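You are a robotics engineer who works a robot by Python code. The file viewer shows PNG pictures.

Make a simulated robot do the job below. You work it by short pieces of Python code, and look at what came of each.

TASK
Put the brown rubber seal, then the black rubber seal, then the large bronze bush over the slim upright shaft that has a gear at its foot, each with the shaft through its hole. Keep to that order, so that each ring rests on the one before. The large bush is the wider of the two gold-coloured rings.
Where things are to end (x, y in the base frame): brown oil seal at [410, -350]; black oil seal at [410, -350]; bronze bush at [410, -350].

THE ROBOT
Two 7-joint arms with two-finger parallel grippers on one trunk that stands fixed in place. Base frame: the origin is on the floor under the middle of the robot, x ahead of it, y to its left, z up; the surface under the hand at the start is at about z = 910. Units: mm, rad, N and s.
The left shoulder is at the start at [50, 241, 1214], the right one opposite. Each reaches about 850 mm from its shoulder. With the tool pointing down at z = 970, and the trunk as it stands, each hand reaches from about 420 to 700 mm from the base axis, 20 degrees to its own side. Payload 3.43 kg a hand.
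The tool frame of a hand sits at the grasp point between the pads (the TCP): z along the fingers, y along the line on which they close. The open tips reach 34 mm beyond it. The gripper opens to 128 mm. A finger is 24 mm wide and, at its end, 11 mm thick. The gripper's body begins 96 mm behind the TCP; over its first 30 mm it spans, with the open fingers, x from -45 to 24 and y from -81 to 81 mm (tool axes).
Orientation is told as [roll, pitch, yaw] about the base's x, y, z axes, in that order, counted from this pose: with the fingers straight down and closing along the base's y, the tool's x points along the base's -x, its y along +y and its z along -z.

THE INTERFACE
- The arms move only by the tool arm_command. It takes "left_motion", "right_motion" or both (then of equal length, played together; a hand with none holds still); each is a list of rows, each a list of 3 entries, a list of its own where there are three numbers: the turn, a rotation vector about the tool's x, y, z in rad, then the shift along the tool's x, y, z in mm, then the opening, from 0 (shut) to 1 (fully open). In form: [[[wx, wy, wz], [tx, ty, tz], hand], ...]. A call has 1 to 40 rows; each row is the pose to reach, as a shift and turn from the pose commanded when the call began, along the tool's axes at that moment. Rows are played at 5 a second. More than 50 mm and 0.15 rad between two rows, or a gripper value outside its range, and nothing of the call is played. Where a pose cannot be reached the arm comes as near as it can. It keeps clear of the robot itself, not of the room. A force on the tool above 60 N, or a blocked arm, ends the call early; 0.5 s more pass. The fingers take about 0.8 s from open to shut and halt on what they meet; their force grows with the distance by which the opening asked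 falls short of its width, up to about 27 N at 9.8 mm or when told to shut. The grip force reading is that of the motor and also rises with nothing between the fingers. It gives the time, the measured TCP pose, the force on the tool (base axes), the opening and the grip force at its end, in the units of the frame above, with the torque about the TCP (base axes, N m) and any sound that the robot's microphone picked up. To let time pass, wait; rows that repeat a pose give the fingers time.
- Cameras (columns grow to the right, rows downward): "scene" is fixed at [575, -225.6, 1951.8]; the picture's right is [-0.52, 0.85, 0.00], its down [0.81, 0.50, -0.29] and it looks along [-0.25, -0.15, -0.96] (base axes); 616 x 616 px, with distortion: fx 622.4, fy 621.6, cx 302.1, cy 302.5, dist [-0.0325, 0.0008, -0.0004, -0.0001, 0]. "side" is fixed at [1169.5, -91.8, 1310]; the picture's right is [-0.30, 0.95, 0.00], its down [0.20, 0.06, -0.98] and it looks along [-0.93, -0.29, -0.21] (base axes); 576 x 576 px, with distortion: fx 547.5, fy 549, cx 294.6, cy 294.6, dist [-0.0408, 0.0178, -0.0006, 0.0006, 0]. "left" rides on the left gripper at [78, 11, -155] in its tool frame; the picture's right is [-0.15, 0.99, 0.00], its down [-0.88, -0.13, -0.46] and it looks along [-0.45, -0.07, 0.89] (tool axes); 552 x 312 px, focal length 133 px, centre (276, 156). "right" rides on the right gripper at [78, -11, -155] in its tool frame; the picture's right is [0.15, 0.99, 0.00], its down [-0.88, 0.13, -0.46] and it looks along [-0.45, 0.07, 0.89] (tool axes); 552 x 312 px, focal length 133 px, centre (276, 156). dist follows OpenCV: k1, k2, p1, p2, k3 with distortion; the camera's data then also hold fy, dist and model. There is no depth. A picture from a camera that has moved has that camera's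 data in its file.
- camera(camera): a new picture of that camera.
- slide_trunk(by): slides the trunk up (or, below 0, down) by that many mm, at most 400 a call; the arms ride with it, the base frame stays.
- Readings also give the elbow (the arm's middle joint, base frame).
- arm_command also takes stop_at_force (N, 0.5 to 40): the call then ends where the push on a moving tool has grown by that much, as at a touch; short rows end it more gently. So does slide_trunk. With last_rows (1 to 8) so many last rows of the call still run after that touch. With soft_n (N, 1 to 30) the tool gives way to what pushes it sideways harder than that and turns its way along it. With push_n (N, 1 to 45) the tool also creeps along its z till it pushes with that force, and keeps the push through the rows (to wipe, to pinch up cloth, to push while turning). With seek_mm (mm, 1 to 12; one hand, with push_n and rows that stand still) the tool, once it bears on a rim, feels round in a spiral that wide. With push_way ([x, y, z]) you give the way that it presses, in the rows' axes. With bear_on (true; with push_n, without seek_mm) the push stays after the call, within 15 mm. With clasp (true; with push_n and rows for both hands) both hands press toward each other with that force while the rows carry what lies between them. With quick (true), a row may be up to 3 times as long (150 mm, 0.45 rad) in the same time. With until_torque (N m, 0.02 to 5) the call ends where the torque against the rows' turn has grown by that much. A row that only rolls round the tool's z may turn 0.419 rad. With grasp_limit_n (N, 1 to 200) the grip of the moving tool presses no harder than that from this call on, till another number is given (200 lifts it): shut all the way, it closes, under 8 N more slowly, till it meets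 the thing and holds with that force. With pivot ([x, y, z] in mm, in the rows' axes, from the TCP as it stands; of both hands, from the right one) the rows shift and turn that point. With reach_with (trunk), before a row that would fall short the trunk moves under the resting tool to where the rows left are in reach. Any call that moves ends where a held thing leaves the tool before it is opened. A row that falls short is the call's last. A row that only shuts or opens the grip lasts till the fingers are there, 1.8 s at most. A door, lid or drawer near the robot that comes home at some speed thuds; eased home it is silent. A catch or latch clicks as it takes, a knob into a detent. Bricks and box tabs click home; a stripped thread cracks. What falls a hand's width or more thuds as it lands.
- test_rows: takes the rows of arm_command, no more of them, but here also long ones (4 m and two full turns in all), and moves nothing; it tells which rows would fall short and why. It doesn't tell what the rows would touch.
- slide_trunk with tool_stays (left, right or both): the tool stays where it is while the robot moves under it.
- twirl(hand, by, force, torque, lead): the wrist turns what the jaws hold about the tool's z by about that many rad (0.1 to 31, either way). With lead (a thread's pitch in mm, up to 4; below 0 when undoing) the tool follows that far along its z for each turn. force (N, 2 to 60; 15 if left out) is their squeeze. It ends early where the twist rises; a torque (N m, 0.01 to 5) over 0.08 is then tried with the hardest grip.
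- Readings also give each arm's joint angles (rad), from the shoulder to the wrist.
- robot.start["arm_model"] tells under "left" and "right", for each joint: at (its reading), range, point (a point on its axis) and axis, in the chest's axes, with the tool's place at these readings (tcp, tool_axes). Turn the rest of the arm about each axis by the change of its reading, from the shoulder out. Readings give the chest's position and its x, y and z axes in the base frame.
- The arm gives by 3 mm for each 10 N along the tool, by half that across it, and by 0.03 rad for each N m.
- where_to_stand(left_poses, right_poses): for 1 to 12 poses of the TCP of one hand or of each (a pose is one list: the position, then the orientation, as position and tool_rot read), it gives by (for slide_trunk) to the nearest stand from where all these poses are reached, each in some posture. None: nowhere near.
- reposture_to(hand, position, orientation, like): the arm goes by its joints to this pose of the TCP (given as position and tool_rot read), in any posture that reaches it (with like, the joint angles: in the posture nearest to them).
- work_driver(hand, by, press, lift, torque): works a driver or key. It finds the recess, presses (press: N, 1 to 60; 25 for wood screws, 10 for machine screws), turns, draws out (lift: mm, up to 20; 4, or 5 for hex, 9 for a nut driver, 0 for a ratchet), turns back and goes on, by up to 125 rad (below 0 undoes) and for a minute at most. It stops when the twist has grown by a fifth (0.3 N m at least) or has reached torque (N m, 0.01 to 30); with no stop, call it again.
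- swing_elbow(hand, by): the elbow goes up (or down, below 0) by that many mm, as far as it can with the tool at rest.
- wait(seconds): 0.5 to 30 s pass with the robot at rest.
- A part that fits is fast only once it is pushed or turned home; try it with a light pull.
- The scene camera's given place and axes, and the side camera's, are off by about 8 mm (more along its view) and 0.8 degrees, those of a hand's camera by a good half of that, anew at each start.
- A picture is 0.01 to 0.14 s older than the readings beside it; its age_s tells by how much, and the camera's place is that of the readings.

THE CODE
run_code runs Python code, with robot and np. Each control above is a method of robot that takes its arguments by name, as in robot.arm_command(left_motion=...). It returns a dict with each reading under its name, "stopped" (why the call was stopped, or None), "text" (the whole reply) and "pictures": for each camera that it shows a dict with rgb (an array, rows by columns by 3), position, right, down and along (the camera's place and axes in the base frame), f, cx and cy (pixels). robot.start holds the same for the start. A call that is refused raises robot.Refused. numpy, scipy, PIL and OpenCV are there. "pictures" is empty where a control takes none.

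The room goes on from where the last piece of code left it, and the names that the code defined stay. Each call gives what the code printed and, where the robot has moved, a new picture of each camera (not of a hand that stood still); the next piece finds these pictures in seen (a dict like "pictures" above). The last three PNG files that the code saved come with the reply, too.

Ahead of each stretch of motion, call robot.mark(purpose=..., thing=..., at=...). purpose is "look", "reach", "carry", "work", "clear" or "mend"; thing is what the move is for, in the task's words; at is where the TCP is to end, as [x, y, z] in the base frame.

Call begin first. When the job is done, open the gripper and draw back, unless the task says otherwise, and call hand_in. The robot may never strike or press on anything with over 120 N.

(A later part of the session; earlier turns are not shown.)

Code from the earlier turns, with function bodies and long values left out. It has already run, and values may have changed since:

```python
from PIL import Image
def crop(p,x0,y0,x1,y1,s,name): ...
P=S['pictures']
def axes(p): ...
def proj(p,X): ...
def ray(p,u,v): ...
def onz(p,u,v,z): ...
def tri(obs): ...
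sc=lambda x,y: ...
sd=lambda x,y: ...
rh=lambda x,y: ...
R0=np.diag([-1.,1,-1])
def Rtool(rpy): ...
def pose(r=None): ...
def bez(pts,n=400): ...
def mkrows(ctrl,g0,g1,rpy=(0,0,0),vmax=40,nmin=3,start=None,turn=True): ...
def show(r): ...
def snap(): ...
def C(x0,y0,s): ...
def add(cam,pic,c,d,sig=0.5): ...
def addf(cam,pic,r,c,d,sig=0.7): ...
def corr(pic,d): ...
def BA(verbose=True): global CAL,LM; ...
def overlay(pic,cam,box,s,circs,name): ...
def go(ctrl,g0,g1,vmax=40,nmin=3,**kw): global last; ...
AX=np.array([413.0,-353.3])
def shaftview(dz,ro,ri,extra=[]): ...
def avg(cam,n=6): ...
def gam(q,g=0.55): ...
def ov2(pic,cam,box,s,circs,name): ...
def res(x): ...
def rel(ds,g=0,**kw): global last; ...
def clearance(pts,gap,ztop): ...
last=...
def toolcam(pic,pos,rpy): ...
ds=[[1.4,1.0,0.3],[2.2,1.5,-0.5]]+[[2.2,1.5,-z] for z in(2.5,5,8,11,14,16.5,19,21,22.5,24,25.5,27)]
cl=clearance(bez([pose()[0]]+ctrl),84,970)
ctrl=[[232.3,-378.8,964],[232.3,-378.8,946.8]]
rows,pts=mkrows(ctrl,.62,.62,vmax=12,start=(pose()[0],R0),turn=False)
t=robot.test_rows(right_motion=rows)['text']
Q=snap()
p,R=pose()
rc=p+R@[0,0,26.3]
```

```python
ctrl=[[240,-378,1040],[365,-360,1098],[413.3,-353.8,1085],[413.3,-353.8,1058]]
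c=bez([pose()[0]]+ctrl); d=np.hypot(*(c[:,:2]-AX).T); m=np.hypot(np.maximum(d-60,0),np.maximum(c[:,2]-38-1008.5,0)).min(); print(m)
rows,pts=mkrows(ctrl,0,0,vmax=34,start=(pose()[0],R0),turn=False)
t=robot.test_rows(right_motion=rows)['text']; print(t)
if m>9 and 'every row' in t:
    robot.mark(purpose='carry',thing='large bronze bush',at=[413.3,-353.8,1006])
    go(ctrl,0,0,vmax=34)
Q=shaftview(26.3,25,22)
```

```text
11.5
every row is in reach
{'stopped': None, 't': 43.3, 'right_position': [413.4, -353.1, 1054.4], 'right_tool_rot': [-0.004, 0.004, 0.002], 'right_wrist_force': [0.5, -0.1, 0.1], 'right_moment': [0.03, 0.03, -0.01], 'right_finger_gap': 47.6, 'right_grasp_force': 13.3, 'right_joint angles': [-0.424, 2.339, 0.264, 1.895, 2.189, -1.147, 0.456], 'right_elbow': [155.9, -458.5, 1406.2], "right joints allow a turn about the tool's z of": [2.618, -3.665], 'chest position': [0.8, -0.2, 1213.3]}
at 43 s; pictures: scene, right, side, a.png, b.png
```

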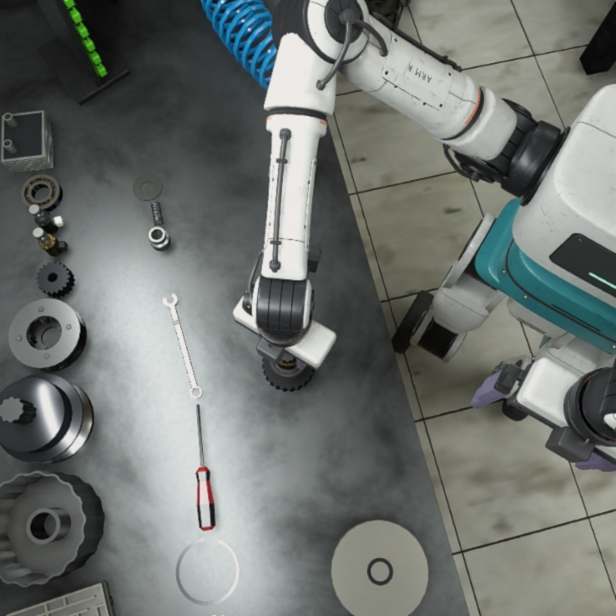

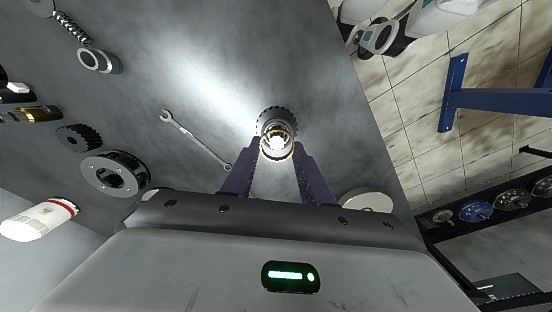

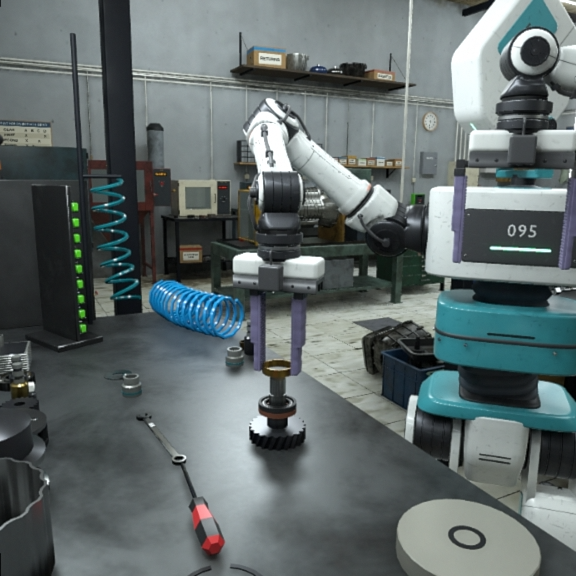

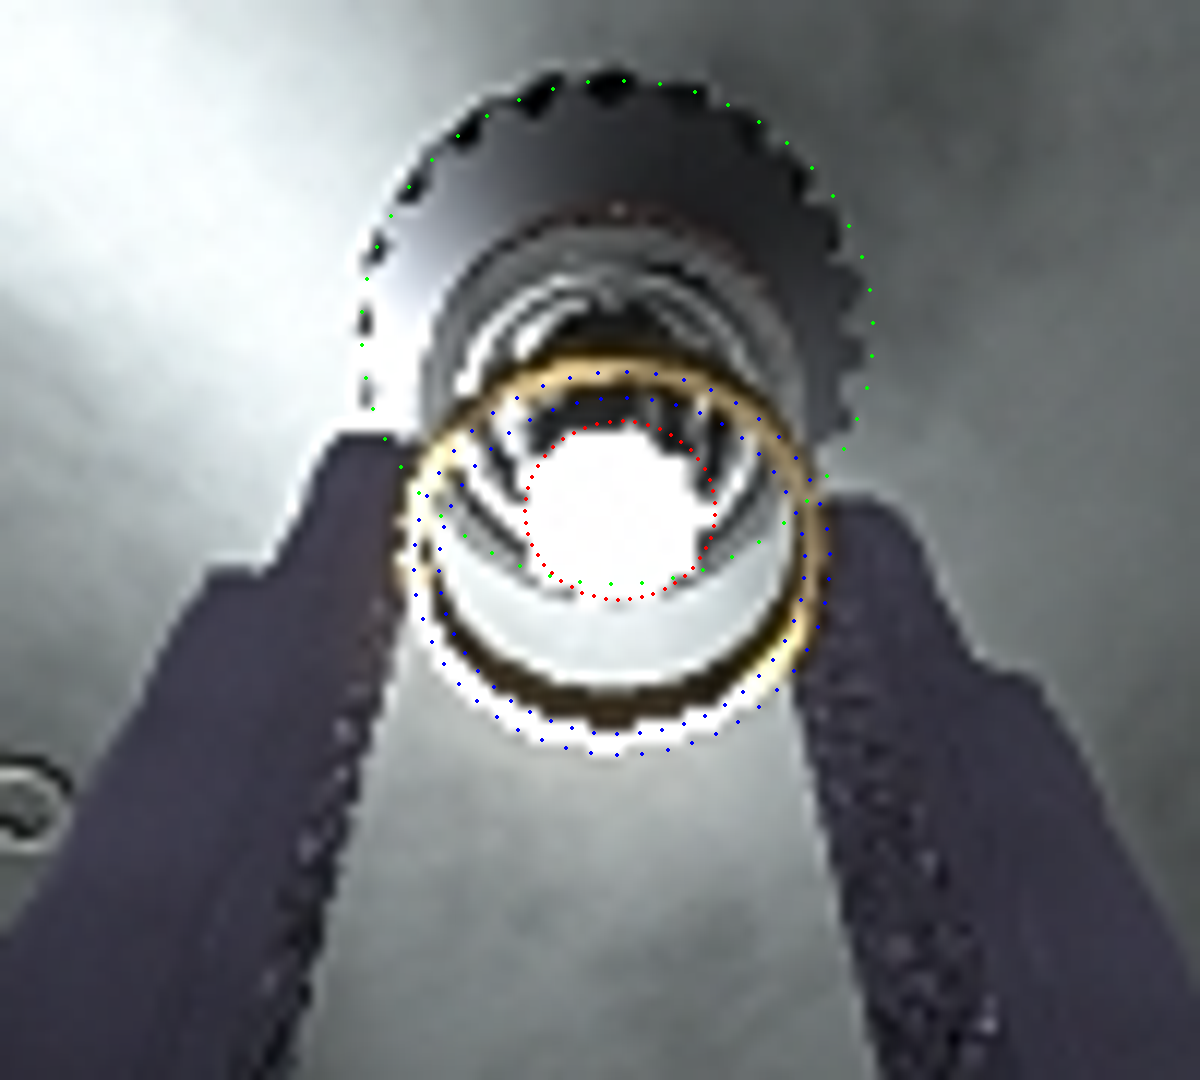

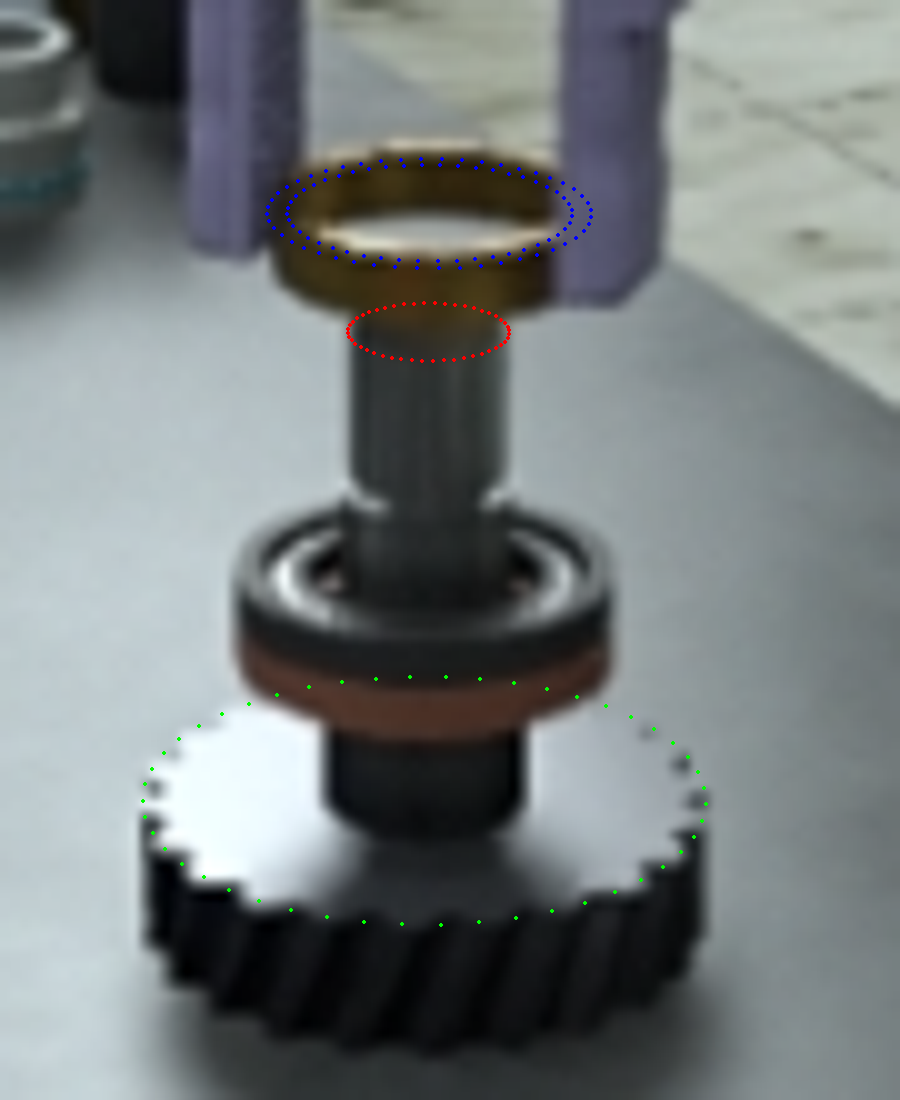

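```python
ds=[[0.4,0,-2.5]]+[[0.9,0,-z] for z in(7,12,17,22,27,32,37,41,44.5,47,49,50.5,52,53.5,55)]
rel(ds,stop_at_force=3)
Q=shaftview(26.3,25,22)
```

```text
{'stopped': "stopped in row 15 (right hand): the force on the tool changed by as much as was asked; the commanded pose now lies on the row's line, as far along as the tool got", 't': 46.7, 'right_position': [414.9, -352.7, 1007.5], 'right_tool_rot': [-0.006, 0.004, 0.002], 'right_wrist_force': [0.6, -0.2, 0.2], 'right_moment': [-0.01, -0.02, 0.0], 'right_finger_gap': 47.6, 'right_grasp_force': 12.7, 'right_joint angles': [-0.536, 2.335, 0.25, 1.916, 2.117, -1.026, 0.494], 'right_elbow': [177.7, -464.5, 1392.2], "right joints allow a turn about the tool's z of": [2.618, -3.665], 'chest position': [0.7, -0.1, 1213.3]}
at 47 s; pictures: scene, right, side, a.png, b.png
```

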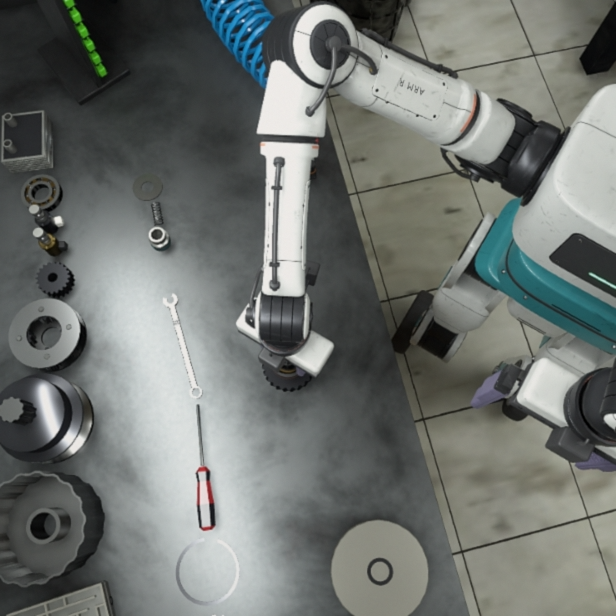

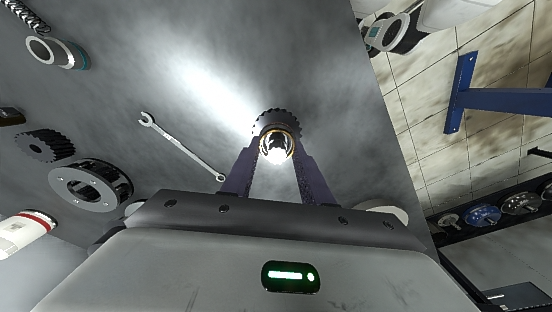

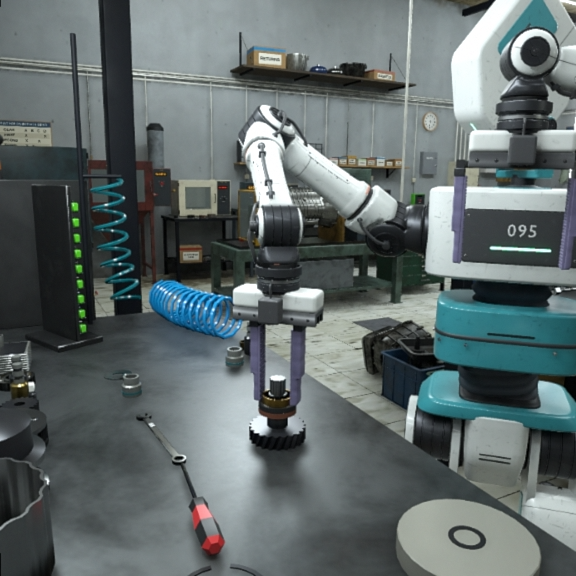

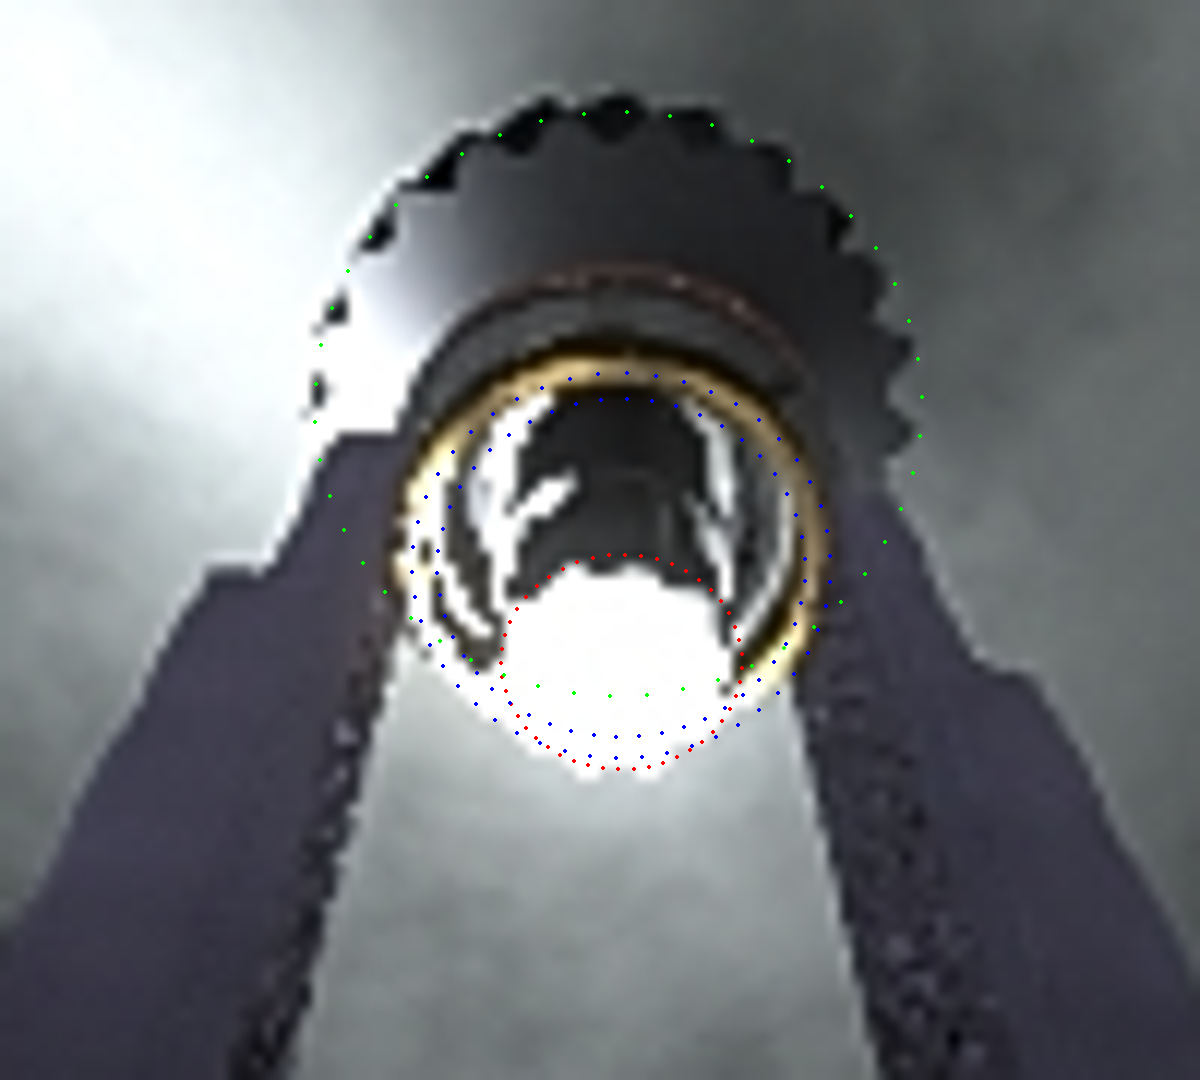

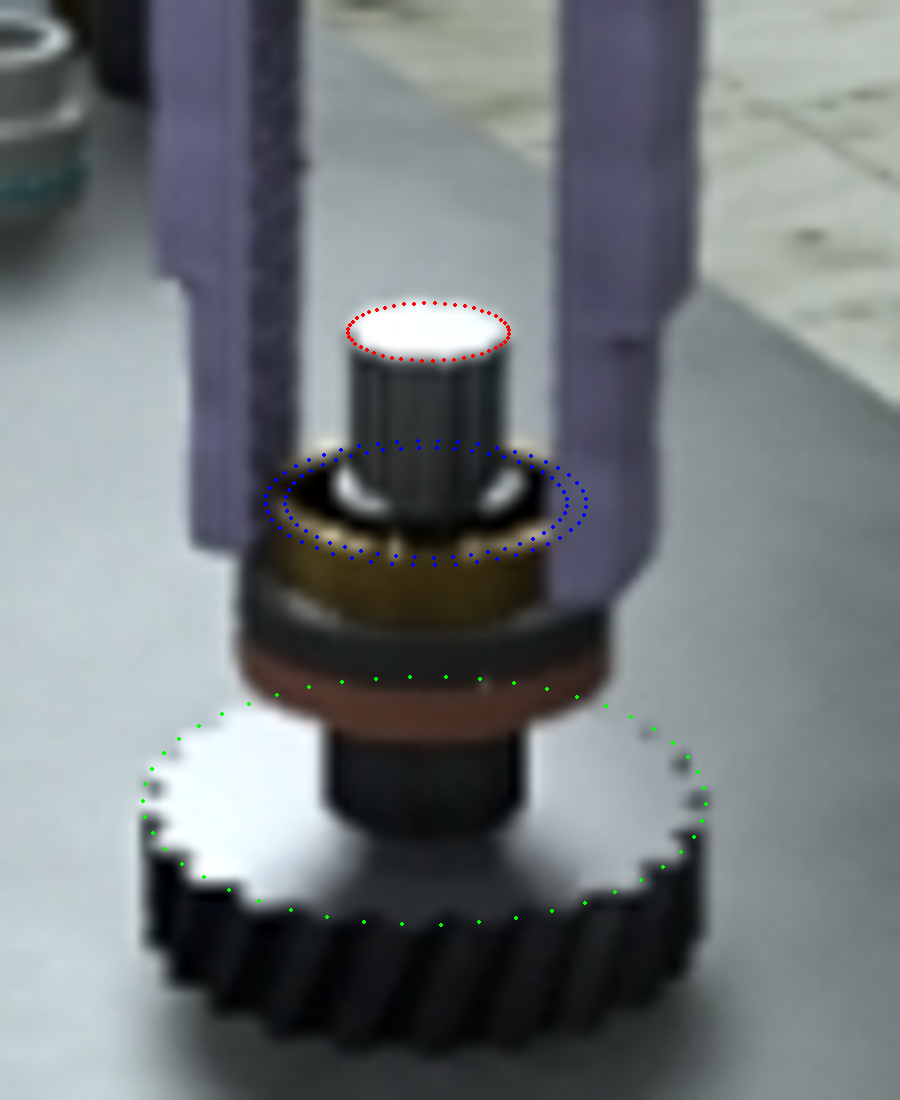

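```python
robot.mark(purpose='clear',thing='large bronze bush',at=[375,-415,1170])
rel([[0,0,0]],g=.62)
if last['right_finger_gap']>70:
    go([[414,-353,1110],[375,-415,1170]],.62,1,vmax=36)
qs=avg('side');qc=avg('scene');qa=avg('right')
crop(qs,235,360,325,455,11,'a.png')
A=Image.fromarray(qc['rgb'].astype(np.uint8)).crop((253,330,323,400)).resize((700,700),Image.BICUBIC)
u,v=proj(qa,[*AX,970])[0].astype(int)
B=Image.fromarray(qa['rgb'].astype(np.uint8)).crop((u-25,v-25,u+25,v+25)).resize((700,700),Image.BICUBIC)
W=Image.new('RGB',(1400,700));W.paste(A,(0,0));W.paste(B,(700,0));W.save('b.png')
D=np.abs(qc['rgb']-np.asarray(P['scene']['rgb'],float))*3
Image.fromarray(np.clip(D,0,255).astype(np.uint8)).resize((1000,1000)).save('c.png')
```

```text
{'stopped': None, 't': 47.5, 'right_position': [414.9, -352.7, 1007.5], 'right_tool_rot': [-0.004, 0.004, 0.002], 'right_wrist_force': [-0.2, -0.9, 0.0], 'right_mean force': [0.08, 0.46, 0.11], 'right_moment': [0.0, -0.02, -0.01], 'right_finger_gap': 79.7, 'right_grasp_force': 0.0, 'right_joint angles': [-0.536, 2.335, 0.25, 1.916, 2.117, -1.026, 0.494], 'right_elbow': [177.7, -464.5, 1392.2], "right joints allow a turn about the tool's z of": [2.618, -3.665], 'chest position': [0.7, -0.1, 1213.3]}
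{'stopped': None, 't': 49.6, 'right_position': [375.8, -415.6, 1171.1], 'right_tool_rot': [-0.006, 0.002, 0.003], 'right_wrist_force': [0.2, 0.8, 0.0], 'right_moment': [0.03, -0.03, -0.02], 'right_finger_gap': 128.1, 'right_grasp_force': 0.0, 'right_joint angles': [-0.068, 2.244, 0.192, 1.773, 2.243, -1.527, 0.276], 'right_elbow': [82.4, -481.7, 1406.2], "right joints allow a turn about the tool's z of": [2.967, -3.491], 'chest position': [0.7, -0.1, 1212.8]}
at 50 s; pictures: scene, right, side, a.png, b.png, c.png
```

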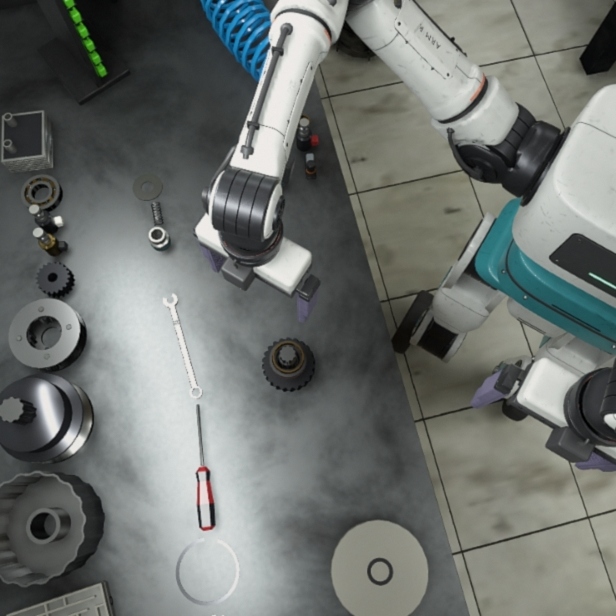

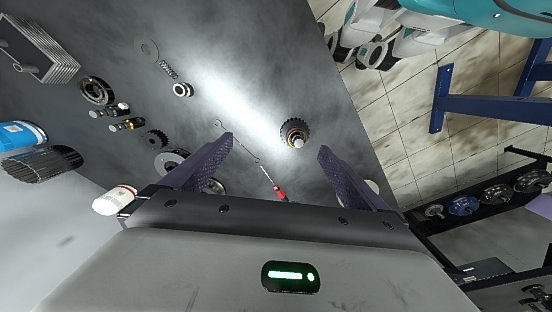

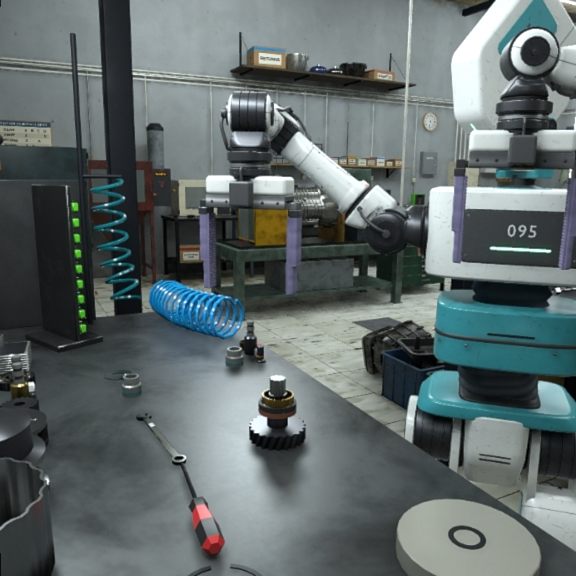

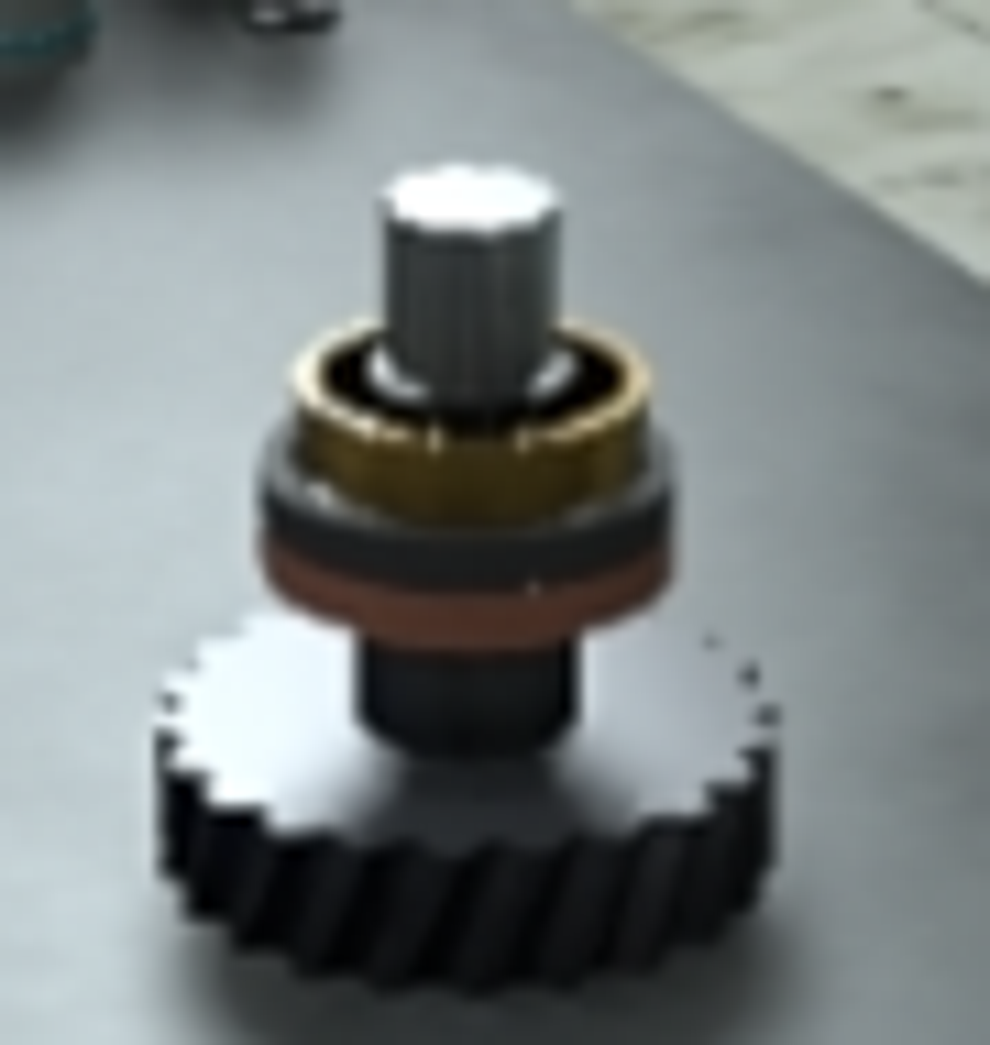

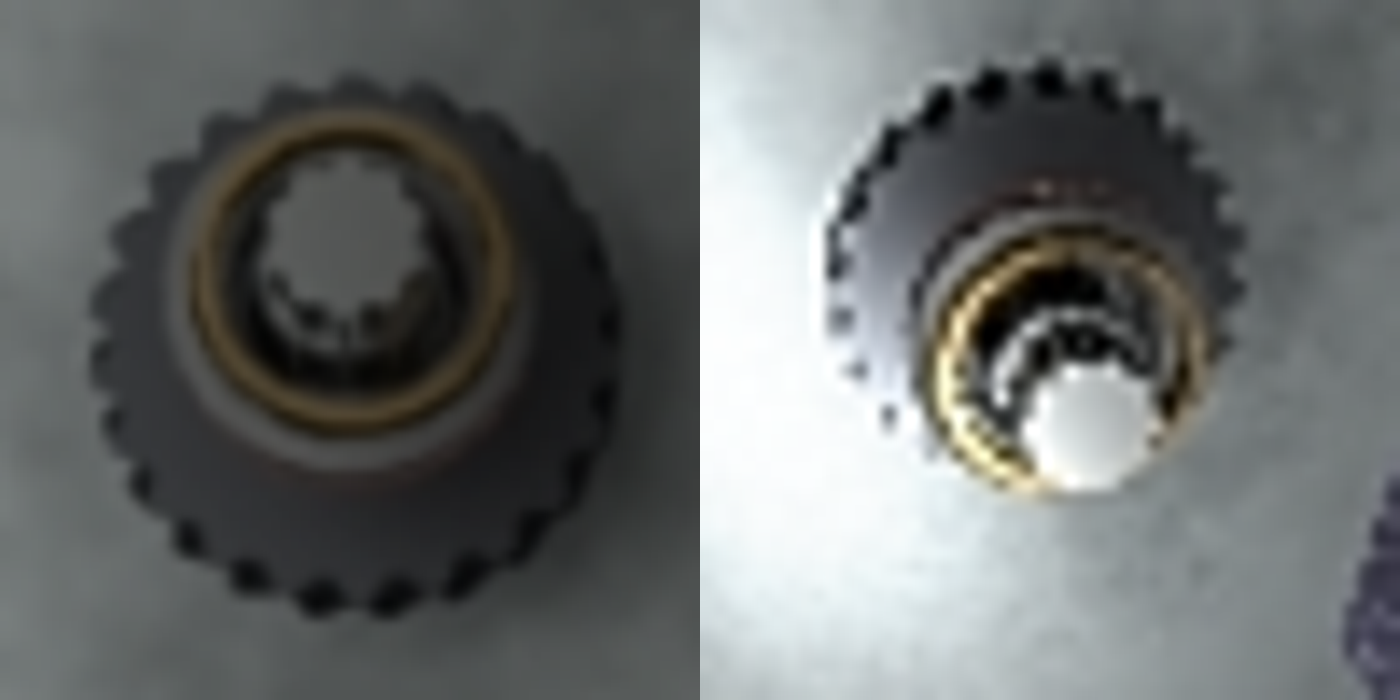

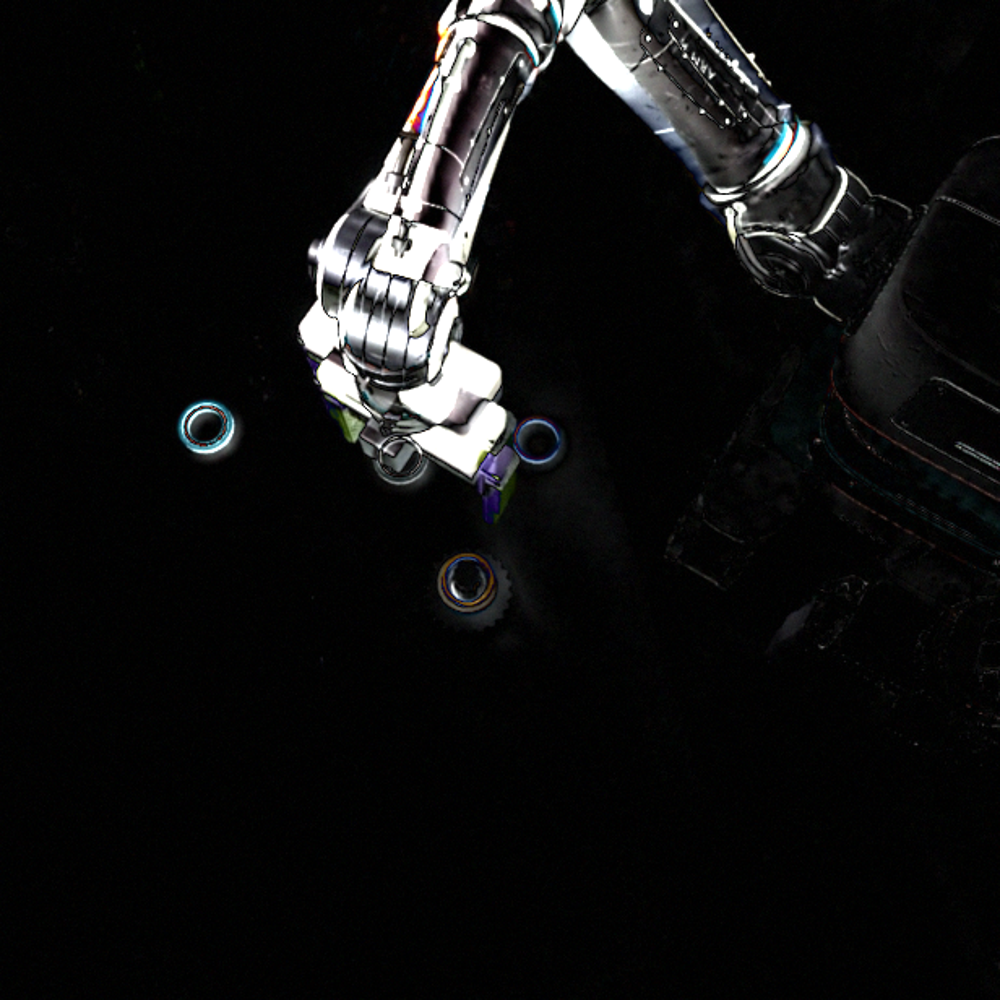

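Request:
hand_in()

```text
Handed in.
```

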